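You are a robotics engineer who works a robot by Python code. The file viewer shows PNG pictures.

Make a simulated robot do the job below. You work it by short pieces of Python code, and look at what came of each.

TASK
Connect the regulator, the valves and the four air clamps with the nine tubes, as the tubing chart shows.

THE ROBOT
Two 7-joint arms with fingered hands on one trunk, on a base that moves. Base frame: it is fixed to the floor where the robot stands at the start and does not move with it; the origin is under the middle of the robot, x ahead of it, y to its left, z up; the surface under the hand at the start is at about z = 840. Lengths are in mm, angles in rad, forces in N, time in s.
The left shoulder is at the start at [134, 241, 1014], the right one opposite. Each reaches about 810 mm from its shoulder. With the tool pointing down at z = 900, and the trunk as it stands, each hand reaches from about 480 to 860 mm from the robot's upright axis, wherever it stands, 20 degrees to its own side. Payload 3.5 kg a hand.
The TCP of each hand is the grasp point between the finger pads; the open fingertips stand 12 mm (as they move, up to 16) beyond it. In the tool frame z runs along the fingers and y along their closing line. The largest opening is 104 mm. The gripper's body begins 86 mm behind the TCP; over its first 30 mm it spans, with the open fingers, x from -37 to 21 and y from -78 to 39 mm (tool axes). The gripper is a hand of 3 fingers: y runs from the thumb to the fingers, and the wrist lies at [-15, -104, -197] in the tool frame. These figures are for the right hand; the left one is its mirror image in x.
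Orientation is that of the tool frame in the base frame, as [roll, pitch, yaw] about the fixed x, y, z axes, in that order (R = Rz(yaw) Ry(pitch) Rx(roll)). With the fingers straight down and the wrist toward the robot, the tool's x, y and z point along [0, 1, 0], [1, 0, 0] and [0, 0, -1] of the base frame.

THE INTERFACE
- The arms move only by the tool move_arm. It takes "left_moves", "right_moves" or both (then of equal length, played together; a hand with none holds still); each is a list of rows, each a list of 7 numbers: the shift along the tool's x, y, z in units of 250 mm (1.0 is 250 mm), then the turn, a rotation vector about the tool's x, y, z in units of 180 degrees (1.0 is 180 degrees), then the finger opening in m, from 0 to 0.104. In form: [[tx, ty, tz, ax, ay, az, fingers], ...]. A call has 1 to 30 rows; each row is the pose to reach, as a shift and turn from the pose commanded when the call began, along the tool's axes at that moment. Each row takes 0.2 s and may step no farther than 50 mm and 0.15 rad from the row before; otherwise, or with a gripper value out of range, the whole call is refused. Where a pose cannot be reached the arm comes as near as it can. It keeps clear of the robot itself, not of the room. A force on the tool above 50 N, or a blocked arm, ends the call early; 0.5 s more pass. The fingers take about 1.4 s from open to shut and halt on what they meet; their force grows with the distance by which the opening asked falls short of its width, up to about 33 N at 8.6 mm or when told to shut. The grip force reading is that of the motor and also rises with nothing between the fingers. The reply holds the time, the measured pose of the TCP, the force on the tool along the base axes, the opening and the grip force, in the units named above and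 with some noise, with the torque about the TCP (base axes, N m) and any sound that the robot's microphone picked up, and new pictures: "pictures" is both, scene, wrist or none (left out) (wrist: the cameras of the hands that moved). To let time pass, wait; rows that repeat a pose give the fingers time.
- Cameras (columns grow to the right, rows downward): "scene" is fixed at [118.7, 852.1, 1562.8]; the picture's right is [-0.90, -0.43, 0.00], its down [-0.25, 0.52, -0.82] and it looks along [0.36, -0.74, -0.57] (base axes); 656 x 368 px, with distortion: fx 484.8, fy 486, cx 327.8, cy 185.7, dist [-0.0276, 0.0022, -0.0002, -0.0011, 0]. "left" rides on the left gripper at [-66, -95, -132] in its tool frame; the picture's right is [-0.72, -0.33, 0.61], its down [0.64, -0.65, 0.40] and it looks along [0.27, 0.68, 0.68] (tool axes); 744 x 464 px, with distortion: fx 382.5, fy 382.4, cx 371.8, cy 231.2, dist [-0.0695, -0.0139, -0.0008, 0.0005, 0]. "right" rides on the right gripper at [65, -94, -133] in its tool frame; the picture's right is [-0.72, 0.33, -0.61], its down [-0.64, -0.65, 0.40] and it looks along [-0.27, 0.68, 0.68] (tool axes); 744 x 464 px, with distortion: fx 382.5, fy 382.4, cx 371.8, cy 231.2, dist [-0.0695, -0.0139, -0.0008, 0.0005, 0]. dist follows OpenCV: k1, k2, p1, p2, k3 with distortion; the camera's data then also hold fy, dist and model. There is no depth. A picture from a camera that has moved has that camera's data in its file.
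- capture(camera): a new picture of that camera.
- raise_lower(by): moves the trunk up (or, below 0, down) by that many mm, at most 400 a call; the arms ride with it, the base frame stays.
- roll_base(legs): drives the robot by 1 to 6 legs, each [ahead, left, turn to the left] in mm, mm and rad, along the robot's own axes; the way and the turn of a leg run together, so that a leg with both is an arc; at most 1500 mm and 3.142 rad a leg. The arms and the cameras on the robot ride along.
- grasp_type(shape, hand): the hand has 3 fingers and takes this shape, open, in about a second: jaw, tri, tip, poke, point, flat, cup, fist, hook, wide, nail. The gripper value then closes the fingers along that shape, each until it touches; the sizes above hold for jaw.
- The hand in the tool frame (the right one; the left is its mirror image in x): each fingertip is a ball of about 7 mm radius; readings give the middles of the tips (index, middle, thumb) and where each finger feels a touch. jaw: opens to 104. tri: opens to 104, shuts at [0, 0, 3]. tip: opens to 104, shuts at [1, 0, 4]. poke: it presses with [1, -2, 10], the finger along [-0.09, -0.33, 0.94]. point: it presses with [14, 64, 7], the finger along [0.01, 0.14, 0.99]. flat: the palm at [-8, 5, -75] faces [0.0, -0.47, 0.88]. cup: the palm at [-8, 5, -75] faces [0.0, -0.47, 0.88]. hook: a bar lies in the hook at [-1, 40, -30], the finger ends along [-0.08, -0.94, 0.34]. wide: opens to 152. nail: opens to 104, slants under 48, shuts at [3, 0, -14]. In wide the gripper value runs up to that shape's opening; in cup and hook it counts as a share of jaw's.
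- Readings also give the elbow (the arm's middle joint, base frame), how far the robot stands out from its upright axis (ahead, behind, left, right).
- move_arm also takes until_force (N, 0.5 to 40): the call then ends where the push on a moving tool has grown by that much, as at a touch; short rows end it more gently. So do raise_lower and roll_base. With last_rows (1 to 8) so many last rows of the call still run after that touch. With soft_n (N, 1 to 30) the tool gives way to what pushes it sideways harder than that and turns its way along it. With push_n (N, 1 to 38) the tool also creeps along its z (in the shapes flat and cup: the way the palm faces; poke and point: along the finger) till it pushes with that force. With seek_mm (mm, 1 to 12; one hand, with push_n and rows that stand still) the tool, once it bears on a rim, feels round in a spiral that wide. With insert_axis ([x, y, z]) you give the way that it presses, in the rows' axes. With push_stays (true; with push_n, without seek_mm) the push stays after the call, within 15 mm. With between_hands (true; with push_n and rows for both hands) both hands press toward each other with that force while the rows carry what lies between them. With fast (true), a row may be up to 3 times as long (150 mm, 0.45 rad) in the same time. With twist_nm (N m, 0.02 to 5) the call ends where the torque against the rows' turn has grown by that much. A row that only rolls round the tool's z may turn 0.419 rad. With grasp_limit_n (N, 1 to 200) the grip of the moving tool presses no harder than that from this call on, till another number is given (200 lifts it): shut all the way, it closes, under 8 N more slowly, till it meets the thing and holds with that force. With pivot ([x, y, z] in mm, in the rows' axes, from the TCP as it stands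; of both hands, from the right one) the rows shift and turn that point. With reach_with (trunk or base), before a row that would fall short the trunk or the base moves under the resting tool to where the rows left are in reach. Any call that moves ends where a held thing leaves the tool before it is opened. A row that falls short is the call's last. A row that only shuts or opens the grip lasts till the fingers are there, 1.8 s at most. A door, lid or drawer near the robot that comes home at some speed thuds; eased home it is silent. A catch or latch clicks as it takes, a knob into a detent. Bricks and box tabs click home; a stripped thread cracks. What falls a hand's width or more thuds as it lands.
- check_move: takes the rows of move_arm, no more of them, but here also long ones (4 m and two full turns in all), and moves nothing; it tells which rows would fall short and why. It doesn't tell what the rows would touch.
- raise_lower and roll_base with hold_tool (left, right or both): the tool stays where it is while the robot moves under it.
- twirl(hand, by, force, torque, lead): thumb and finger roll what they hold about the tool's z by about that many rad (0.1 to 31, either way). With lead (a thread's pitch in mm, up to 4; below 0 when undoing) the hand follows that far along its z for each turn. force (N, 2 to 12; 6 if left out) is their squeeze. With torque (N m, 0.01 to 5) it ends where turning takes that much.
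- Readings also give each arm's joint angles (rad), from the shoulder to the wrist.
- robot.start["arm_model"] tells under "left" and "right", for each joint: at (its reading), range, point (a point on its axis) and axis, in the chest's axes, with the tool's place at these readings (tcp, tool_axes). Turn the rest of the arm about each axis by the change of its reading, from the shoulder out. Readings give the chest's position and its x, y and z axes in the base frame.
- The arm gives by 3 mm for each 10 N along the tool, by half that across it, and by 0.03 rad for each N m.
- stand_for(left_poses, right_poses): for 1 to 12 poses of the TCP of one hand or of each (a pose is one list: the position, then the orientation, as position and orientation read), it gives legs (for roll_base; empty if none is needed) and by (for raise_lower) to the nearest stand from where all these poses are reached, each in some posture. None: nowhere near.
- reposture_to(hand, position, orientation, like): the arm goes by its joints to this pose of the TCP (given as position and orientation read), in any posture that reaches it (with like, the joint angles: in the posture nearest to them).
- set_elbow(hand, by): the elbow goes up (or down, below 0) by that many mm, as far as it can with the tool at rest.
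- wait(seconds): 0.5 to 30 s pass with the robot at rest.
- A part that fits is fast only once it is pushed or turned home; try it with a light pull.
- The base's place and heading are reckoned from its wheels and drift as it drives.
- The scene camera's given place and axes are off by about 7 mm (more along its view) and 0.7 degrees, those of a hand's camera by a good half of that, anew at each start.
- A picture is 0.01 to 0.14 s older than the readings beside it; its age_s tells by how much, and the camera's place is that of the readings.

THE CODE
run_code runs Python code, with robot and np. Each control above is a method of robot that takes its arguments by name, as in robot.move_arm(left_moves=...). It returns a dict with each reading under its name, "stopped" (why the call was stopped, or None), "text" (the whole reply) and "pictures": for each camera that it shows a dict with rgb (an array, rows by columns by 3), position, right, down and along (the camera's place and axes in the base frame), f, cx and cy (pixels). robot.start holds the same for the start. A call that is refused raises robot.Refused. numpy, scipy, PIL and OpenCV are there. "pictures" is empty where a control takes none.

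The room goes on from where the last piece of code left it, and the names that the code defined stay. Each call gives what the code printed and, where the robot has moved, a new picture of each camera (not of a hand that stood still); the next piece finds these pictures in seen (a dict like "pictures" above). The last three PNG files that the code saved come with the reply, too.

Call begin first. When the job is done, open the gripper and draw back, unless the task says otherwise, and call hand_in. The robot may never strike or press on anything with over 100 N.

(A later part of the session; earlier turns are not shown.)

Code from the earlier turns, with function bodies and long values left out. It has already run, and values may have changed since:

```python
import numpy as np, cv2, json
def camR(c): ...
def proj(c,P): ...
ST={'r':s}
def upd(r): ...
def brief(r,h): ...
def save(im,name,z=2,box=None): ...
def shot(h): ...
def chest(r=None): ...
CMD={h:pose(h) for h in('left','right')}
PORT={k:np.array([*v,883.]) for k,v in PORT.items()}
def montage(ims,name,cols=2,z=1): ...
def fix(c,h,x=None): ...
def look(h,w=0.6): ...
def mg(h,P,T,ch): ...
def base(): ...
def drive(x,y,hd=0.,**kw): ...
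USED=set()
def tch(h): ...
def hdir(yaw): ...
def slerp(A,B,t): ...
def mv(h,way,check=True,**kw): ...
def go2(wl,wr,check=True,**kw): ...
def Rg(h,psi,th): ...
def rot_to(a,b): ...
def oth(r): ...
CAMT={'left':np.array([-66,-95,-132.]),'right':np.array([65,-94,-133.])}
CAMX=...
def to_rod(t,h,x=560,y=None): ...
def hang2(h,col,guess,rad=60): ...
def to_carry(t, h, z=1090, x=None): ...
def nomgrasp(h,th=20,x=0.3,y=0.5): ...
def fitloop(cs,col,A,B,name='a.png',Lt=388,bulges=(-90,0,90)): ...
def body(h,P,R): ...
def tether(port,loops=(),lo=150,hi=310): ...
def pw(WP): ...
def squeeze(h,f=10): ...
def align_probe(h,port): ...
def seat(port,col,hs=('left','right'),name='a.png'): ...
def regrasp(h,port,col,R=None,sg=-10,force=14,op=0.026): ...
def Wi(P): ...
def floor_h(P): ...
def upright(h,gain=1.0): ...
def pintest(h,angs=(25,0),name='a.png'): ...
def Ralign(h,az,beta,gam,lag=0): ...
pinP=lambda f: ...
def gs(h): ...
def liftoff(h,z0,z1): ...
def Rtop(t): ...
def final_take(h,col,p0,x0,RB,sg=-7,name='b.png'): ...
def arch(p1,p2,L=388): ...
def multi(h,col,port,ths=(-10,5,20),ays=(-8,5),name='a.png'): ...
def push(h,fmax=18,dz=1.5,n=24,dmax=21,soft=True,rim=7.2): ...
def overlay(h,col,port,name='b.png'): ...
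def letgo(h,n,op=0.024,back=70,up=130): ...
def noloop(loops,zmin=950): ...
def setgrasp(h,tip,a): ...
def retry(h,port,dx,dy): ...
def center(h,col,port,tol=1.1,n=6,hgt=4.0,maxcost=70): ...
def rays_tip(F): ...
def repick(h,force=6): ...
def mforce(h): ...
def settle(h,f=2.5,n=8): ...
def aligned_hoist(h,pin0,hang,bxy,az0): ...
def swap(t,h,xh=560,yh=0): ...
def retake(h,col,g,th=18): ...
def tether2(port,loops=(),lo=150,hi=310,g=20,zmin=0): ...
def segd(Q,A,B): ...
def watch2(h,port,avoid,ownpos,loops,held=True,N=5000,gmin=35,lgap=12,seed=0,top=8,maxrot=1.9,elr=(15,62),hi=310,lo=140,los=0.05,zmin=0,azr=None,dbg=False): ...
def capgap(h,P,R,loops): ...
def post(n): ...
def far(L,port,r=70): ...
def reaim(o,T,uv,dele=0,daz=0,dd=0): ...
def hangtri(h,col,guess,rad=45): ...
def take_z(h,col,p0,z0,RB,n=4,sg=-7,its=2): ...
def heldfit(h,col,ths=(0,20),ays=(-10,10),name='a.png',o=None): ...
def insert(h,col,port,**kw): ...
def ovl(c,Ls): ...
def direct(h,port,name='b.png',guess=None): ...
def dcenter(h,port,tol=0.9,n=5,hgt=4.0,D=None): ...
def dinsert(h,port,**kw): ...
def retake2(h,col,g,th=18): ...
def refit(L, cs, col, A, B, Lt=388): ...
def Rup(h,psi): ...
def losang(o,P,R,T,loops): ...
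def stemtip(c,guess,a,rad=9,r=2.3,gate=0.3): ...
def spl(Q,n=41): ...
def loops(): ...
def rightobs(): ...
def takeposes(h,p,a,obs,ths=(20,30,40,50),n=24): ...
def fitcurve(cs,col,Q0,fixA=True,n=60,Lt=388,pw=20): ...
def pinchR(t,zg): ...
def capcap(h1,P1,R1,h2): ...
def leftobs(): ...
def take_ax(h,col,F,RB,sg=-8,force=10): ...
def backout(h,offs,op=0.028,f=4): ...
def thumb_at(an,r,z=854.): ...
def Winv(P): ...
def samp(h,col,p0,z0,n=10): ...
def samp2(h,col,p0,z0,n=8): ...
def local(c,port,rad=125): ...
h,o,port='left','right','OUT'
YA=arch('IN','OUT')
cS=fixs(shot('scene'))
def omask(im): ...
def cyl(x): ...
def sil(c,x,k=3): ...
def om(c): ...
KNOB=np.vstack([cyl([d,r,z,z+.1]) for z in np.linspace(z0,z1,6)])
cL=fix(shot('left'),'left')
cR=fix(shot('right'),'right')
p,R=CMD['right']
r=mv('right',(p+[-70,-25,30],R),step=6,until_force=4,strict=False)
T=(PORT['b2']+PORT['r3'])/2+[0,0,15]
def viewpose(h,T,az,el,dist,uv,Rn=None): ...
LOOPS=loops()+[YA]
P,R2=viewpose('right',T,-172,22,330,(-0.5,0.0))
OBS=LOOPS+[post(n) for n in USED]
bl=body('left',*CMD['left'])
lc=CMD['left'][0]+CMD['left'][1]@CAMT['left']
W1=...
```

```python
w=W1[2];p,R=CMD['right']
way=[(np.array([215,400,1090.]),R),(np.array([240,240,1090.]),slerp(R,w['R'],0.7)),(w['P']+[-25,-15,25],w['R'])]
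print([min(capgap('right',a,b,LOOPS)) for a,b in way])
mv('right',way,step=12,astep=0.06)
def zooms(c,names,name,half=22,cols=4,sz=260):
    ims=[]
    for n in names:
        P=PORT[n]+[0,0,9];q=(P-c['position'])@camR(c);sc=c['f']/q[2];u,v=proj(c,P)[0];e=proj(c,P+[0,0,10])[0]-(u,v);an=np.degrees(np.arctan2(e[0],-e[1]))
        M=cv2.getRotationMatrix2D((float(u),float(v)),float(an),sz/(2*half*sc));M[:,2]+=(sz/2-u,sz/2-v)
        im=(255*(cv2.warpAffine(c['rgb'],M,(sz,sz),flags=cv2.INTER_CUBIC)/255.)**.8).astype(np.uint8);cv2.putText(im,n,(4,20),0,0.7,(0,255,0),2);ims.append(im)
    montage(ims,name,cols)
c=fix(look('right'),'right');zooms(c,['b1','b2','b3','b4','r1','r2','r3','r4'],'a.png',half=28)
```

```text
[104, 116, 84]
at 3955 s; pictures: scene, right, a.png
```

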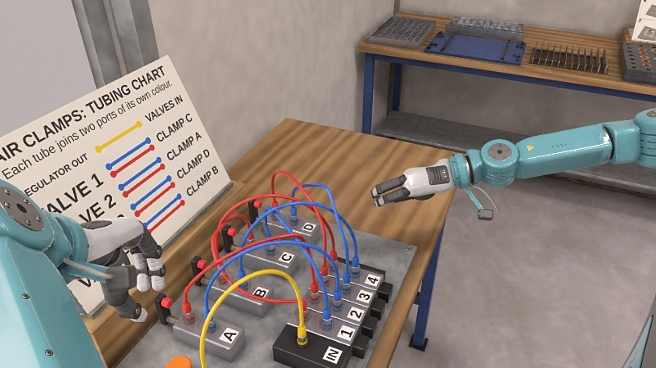

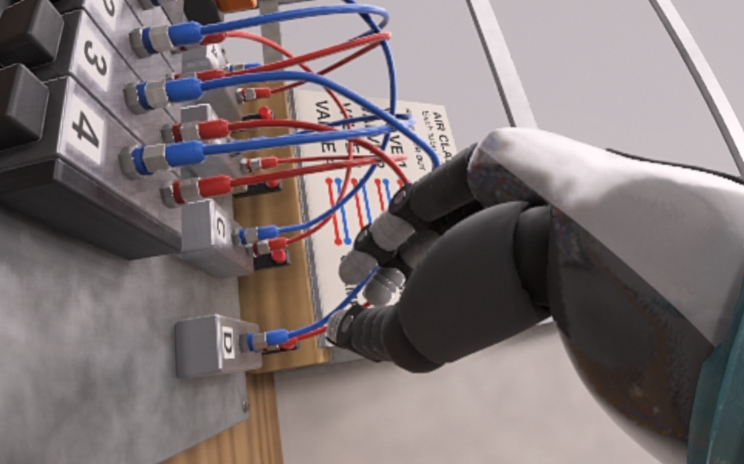

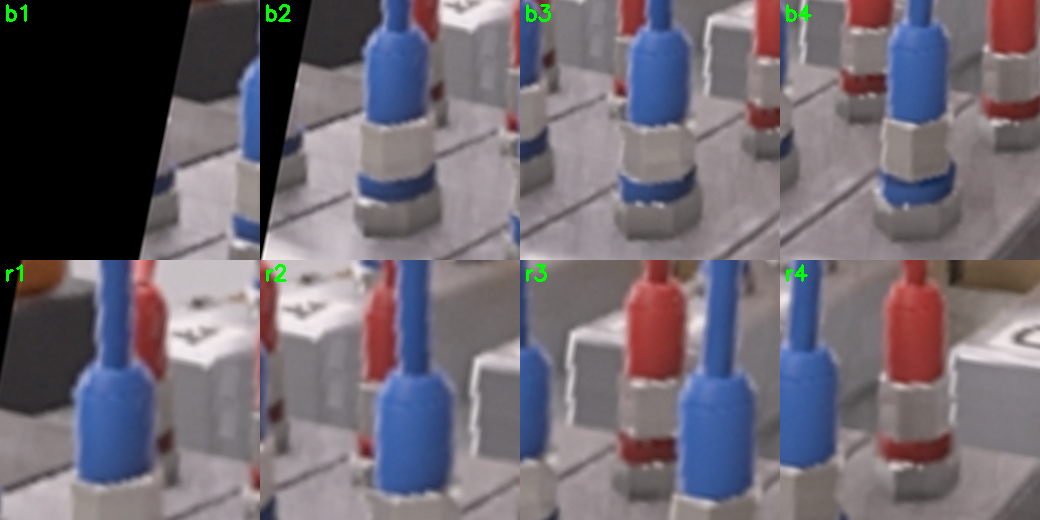

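```python
W2=watch2('right','Db',bl,lc,OBS,held=False,top=3,N=6000,zmin=960,lgap=50,gmin=60,los=0,elr=(15,30),azr=(-140,-100),maxrot=1.0)
br=body('right',*CMD['right']);rc=CMD['right'][0]+CMD['right'][1]@CAMT['right']
W3=watch2('left','r1',br,rc,OBS+[KNOB],held=False,top=3,N=8000,zmin=1000,lgap=45,gmin=60,los=0,elr=(18,35),azr=(110,160),maxrot=1.4)
W4=watch2('left','Ab',br,rc,OBS+[KNOB],held=False,top=3,N=8000,zmin=1000,lgap=45,gmin=60,los=0,elr=(18,38),azr=(90,135),maxrot=1.4)
```

```text
[ 529.   121.2 1015.9] z [ 0.9 -0.  -0.5] y [0.3 0.9 0.4] [-0.5 -0.4] el 19 az -135 d 230 mm 0.35 gap 512 lg 70 bl 97 los 0.01 sc 2.4
[ 495.2  142.4 1042.1] z [ 0.8  0.1 -0.5] y [0.2 0.9 0.4] [-0.6 -0.1] el 24 az -140 d 260 mm 0.67 gap 488 lg 70 bl 90 los 0.01 sc 2.7
[ 467.5  156.1 1070.9] z [ 0.7  0.3 -0.6] y [-0.   0.9  0.5] [-0.7  0.2] el 28 az -137 d 290 mm 0.24 gap 477 lg 69 bl 90 los 0.00 sc 3.0
[ 304.5  597.  1005.5] z [ 0.5  0.2 -0.8] y [ 0.8 -0.3  0.5] [ 0.8 -0.4] el 30 az 154 d 260 mm 0.42 gap 295 lg 48 bl 76 los 0.01 sc 2.9
[ 296.3  595.7 1005.4] z [ 0.6  0.2 -0.7] y [ 0.8 -0.3  0.6] [ 0.8 -0.4] el 23 az 156 d 260 mm 0.38 gap 302 lg 58 bl 75 los 0.01 sc 2.9
[ 304.2  608.8 1004.3] z [ 0.4 -0.  -0.9] y [ 0.9 -0.2  0.4] [ 0.7 -0.3] el 34 az 145 d 290 mm 0.39 gap 332 lg 45 bl 82 los 0.00 sc 3.2
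[ 524.5  643.7 1016.8] z [ 0.6 -0.1 -0.8] y [ 0.4 -0.8  0.4] [ 0.7 -0.3] el 32 az 126 d 230 mm 0.77 gap 413 lg 51 bl 97 los 0.01 sc 2.5
[ 508.1  648.9 1009. ] z [ 0.6 -0.2 -0.8] y [ 0.5 -0.6  0.6] [ 0.7 -0.1] el 30 az 133 d 230 mm 0.89 gap 416 lg 45 bl 92 los 0.00 sc 2.5
[ 528.2  613.4 1030.1] z [ 0.7 -0.2 -0.7] y [ 0.1 -0.9  0.3] [ 0.6 -0.2] el 32 az 118 d 230 mm 0.47 gap 388 lg 50 bl 103 los 0.01 sc 2.6
at 3955 s; pictures: none, as the robot has not moved
```

```python
w=W2[1];p,R=CMD['right']
way=[(np.array([370,140,1045.]),slerp(R,w['R'],0.5)),(w['P'],w['R'])];print([min(capgap('right',a,b,LOOPS)) for a,b in way])
mv('right',way,step=12,astep=0.06)
c=fix(look('right'),'right');zooms(c,['Db','Dr','Cb','Cr'],'a.png',half=30)
w=W4[1];p,R=CMD['left']
way=[(w['P']+[-30,50,130],w['R']),(w['P']+[-5,15,20],w['R'])];print([min(capgap('left',a,b,LOOPS)) for a,b in way])
mv('left',way,step=12,astep=0.06)
c=fix(look('left'),'left');zooms(c,['Ab','Ar','Bb','Br'],'b.png',half=30)
```

```text
[128, 76]
[141, 76]
at 3965 s; pictures: scene, right, left, a.png, b.png
```

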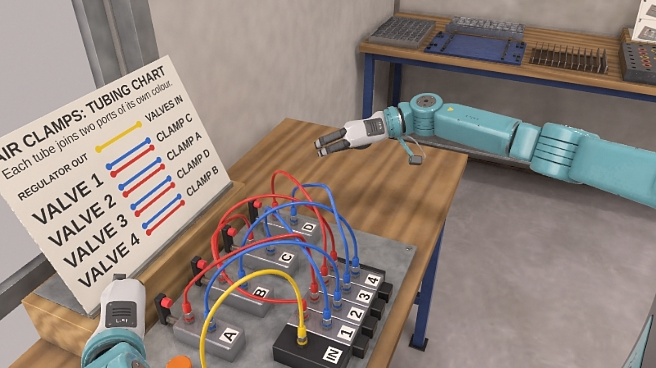

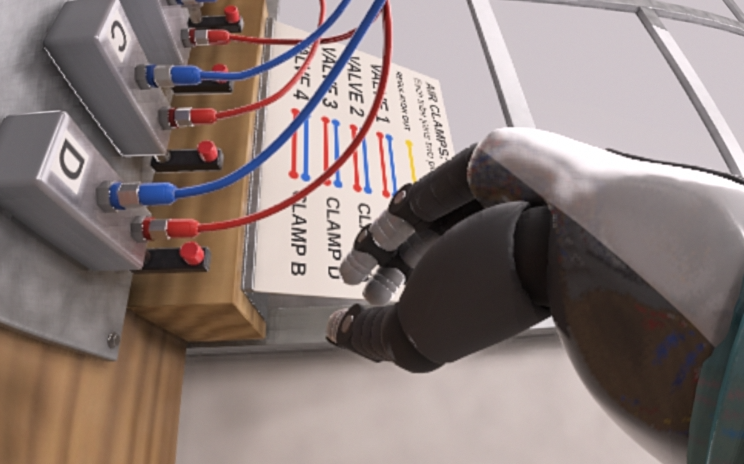

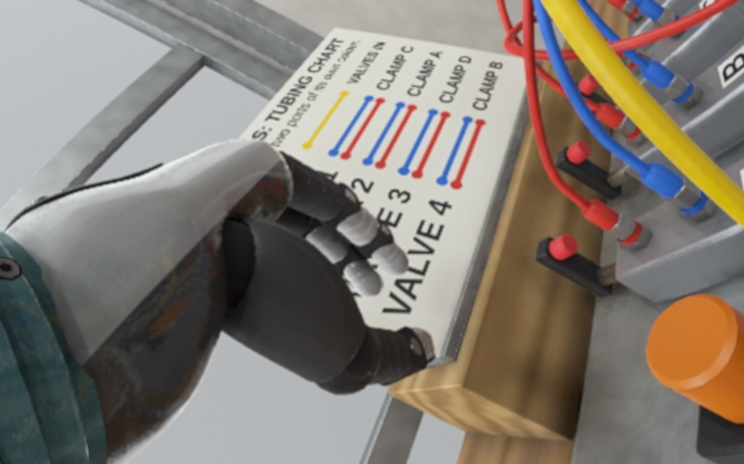

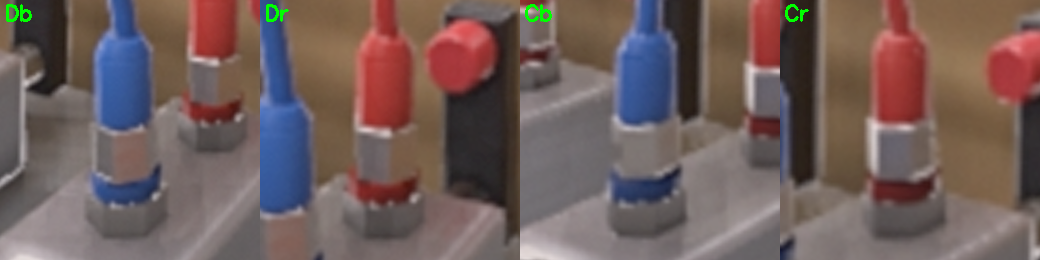

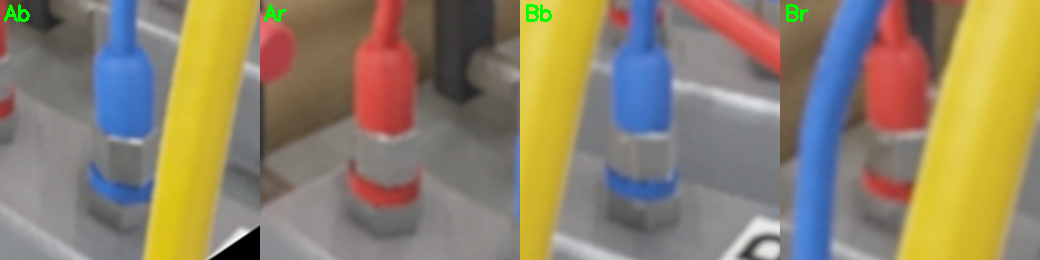

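```python
w=W4[1];w3=W3[2]
way=[(w['P']+[-30,50,150],w['R']),(w3['P']+[-20,60,160],w3['R']),(w3['P']+[-25,15,25],w3['R'])];print([min(capgap('left',a,b,LOOPS)) for a,b in way])
for i in range(2):
    print([min(capgap('left',way[i][0]*(1-t)+way[i+1][0]*t,slerp(way[i][1],way[i+1][1],t),LOOPS)) for t in(.25,.5,.75)])
mv('left',way,step=12,astep=0.06)
mv('left',reaim('left',PORT['r1']+[0,0,15],(0.55,-0.25)),step=8,astep=0.05) if min(capgap('left',*reaim('left',PORT['r1']+[0,0,15],(0.55,-0.25)),LOOPS))>25 else None
c=fix(look('left'),'left');zooms(c,['IN','b1','r1','r2'],'b.png',half=30)
```

```text
[152, 124, 75]
[125, 108, 108]
[102, 87, 80]
at 3976 s; pictures: scene, left, b.png
```

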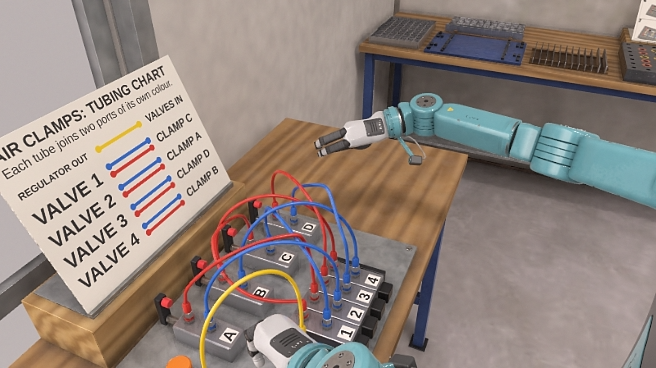

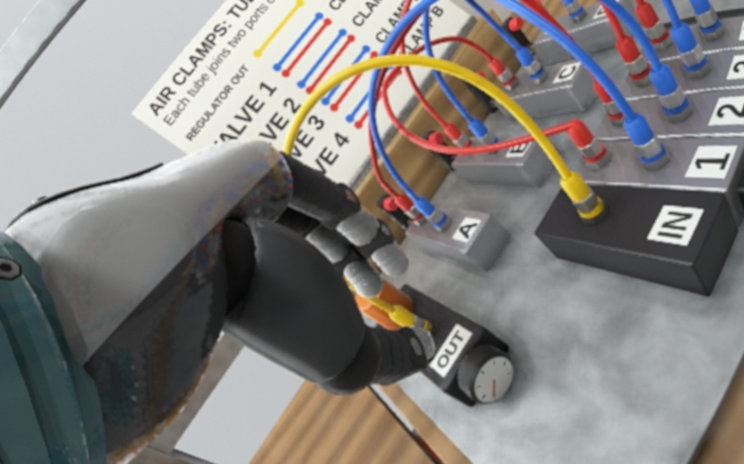

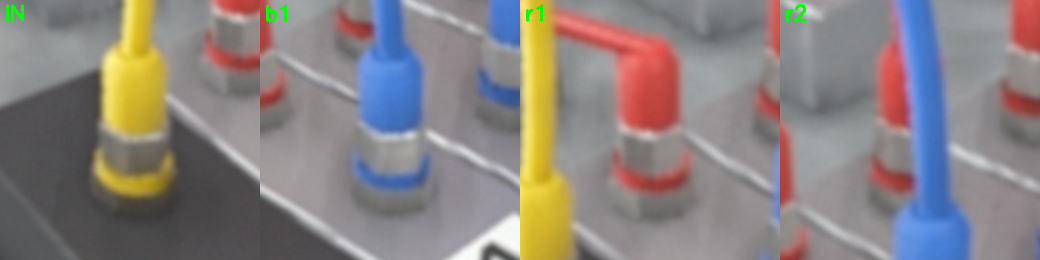

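```python
p,R=CMD['left'];mv('left',(p+[-25,25,130],R),step=10)
p,R=CMD['right'];mv('right',(p+[-90,-15,120],R),step=10)
b=base()
go2(([b[0]+470,b[1]+210,1200],Rg('left',0,20)),([b[0]+470,b[1]-230,1200],Rg('right',0,20)),step=14)
for hh in('left','right'): mv(hh,[(*CMD[hh],0.09),(*CMD[hh],0.09)],strict=False)
cL=fix(look('left'),'left');cR=fix(shot('right'),'right')
drive(b[0]-130,b[1]-60);upd(robot.wait(seconds=3))
print(brief(ST['r'],'left'),brief(ST['r'],'right'),oth(ST['r']))
cS=shot('scene');save(cS,'a.png',4,(140,150,430,368))
montage([cL,cR],'b.png',2)
```

```text
Traceback (most recent call last):
  File "code415", line 4, in <module>
    go2(([b[0]+470,b[1]+210,1200],Rg('left',0,20)),([b[0]+470,b[1]-230,1200],Rg('right',0,20)),step=14)
    ~~~^^^^^^^^^^^^^^^^^^^^^^^^^^^^^^^^^^^^^^^^^^^^^^^^^^^^^^^^^^^^^^^^^^^^^^^^^^^^^^^^^^^^^^^^^^^^^^^^
  File "code79", line 22, in go2
    if not t.startswith('every'): raise RuntimeError('unreachable: '+t[:330])
                                  ^^^^^^^^^^^^^^^^^^^^^^^^^^^^^^^^^^^^^^^^^^^
RuntimeError: unreachable: right hand would fall short: row 1 (row 1: joint 6, 7 at its end (1 is at the shoulder); short by 78.0 mm and 0.559 rad; another posture of the arm reaches the last pose; with reach_with the robot looks for a place from which the rows are in reach)
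left fingertips at the last pose, as now bent (base frame): [[254.0, 700.0, 1199.
at 3983 s; pictures: scene, right, left
```

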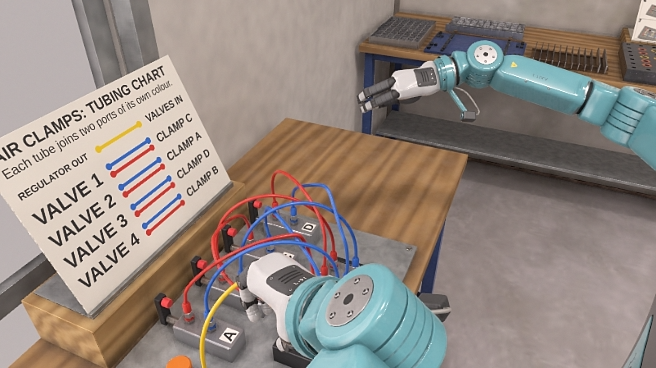

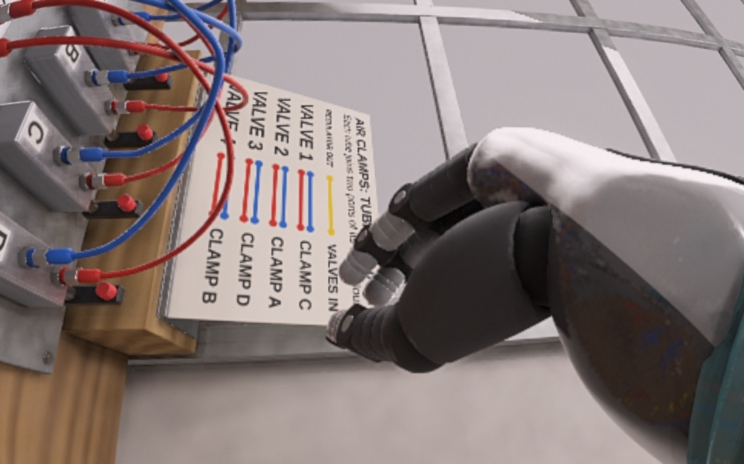

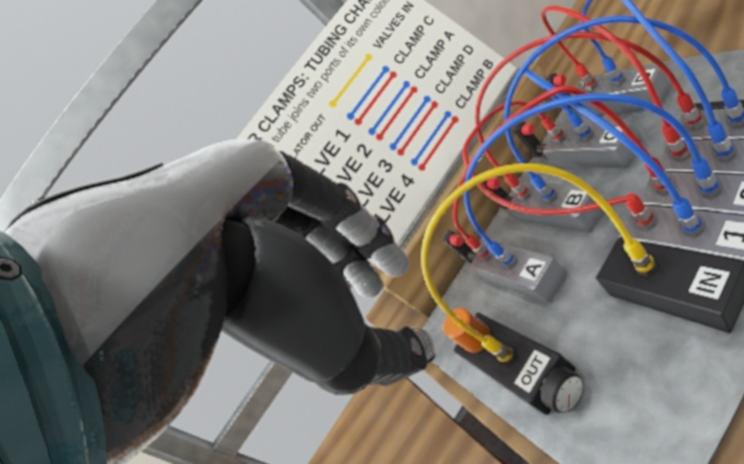

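```python
p,R=CMD['right'];mv('right',(p+[-120,-60,30],R),step=12,strict=False)
p,R=CMD['left'];mv('left',(p+[-50,90,40],R),step=12,strict=False)
for hh in('left','right'): mv(hh,[(*CMD[hh],0.09),(*CMD[hh],0.09)],strict=False)
upd(robot.wait(seconds=3))
print(brief(ST['r'],'left'),brief(ST['r'],'right'),oth(ST['r']))
cS=shot('scene');save(cS,'a.png',4,(140,150,430,368))
save(shot('left'),'b.png',3,(400,0,744,464))
```

```text
t3994 left p[ 197.4  726.2 1186.1] F[0.1 0.4 0.8] w91.1 g0.0 stop:None t3994 right p[ 283.1   67.6 1191.9] F[-0.2  0.1 -0.1] w90.2 g0.0 stop:None []
at 3994 s; pictures: scene, right, left, a.png, b.png
```

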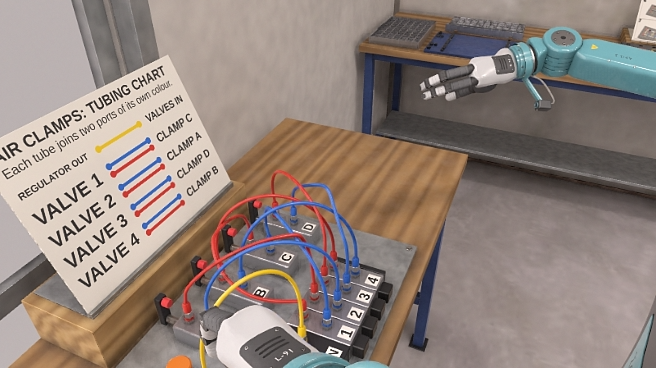

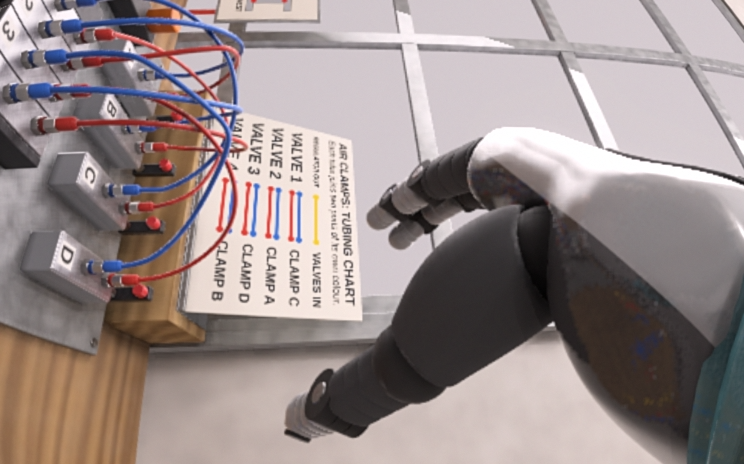

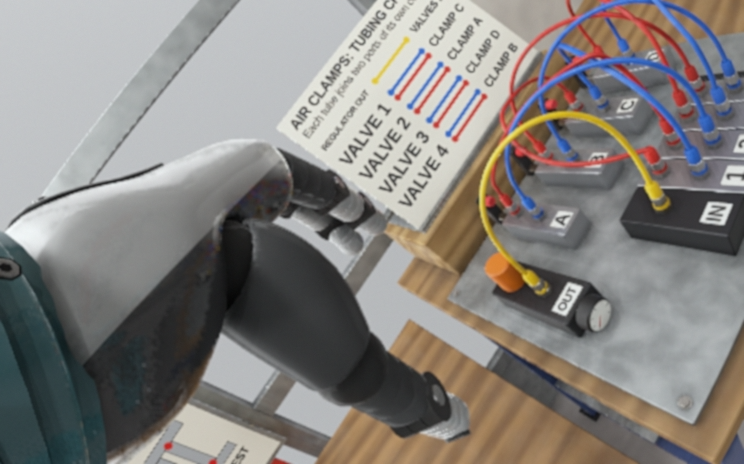

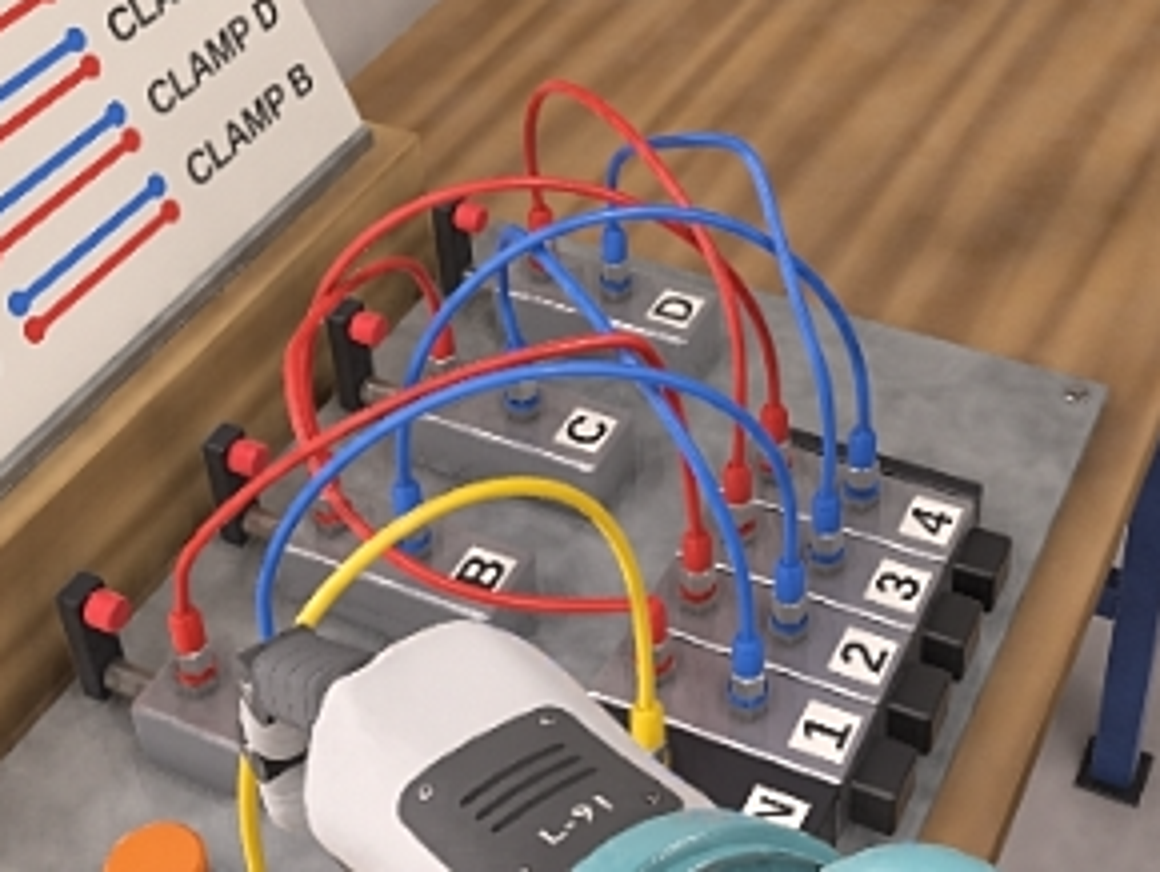

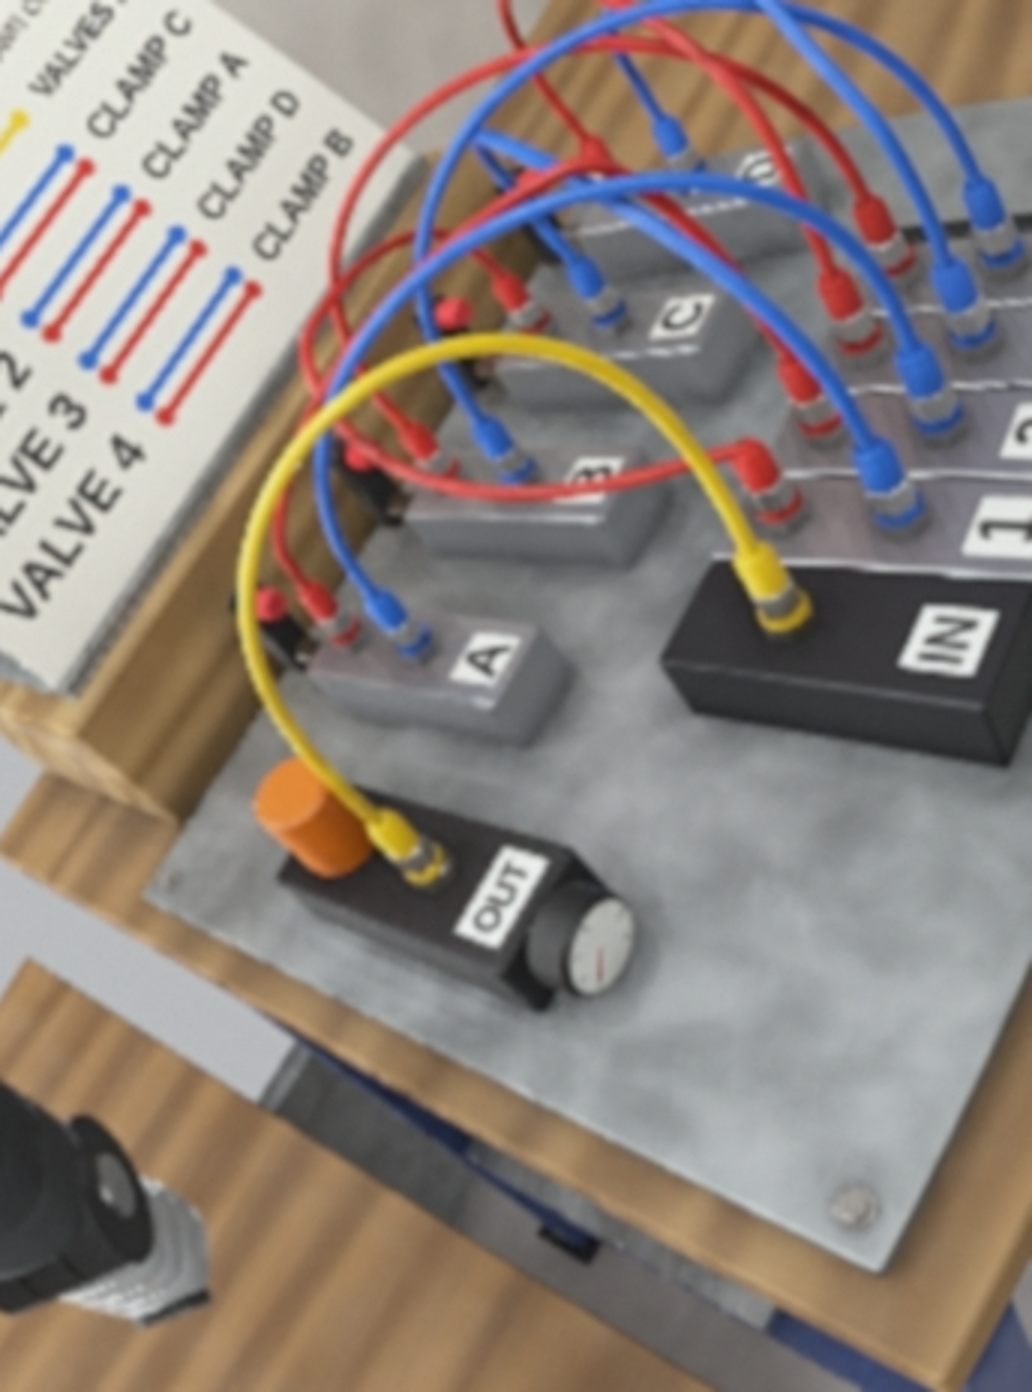

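Request:
hand_in()

```text
Handed in.
```

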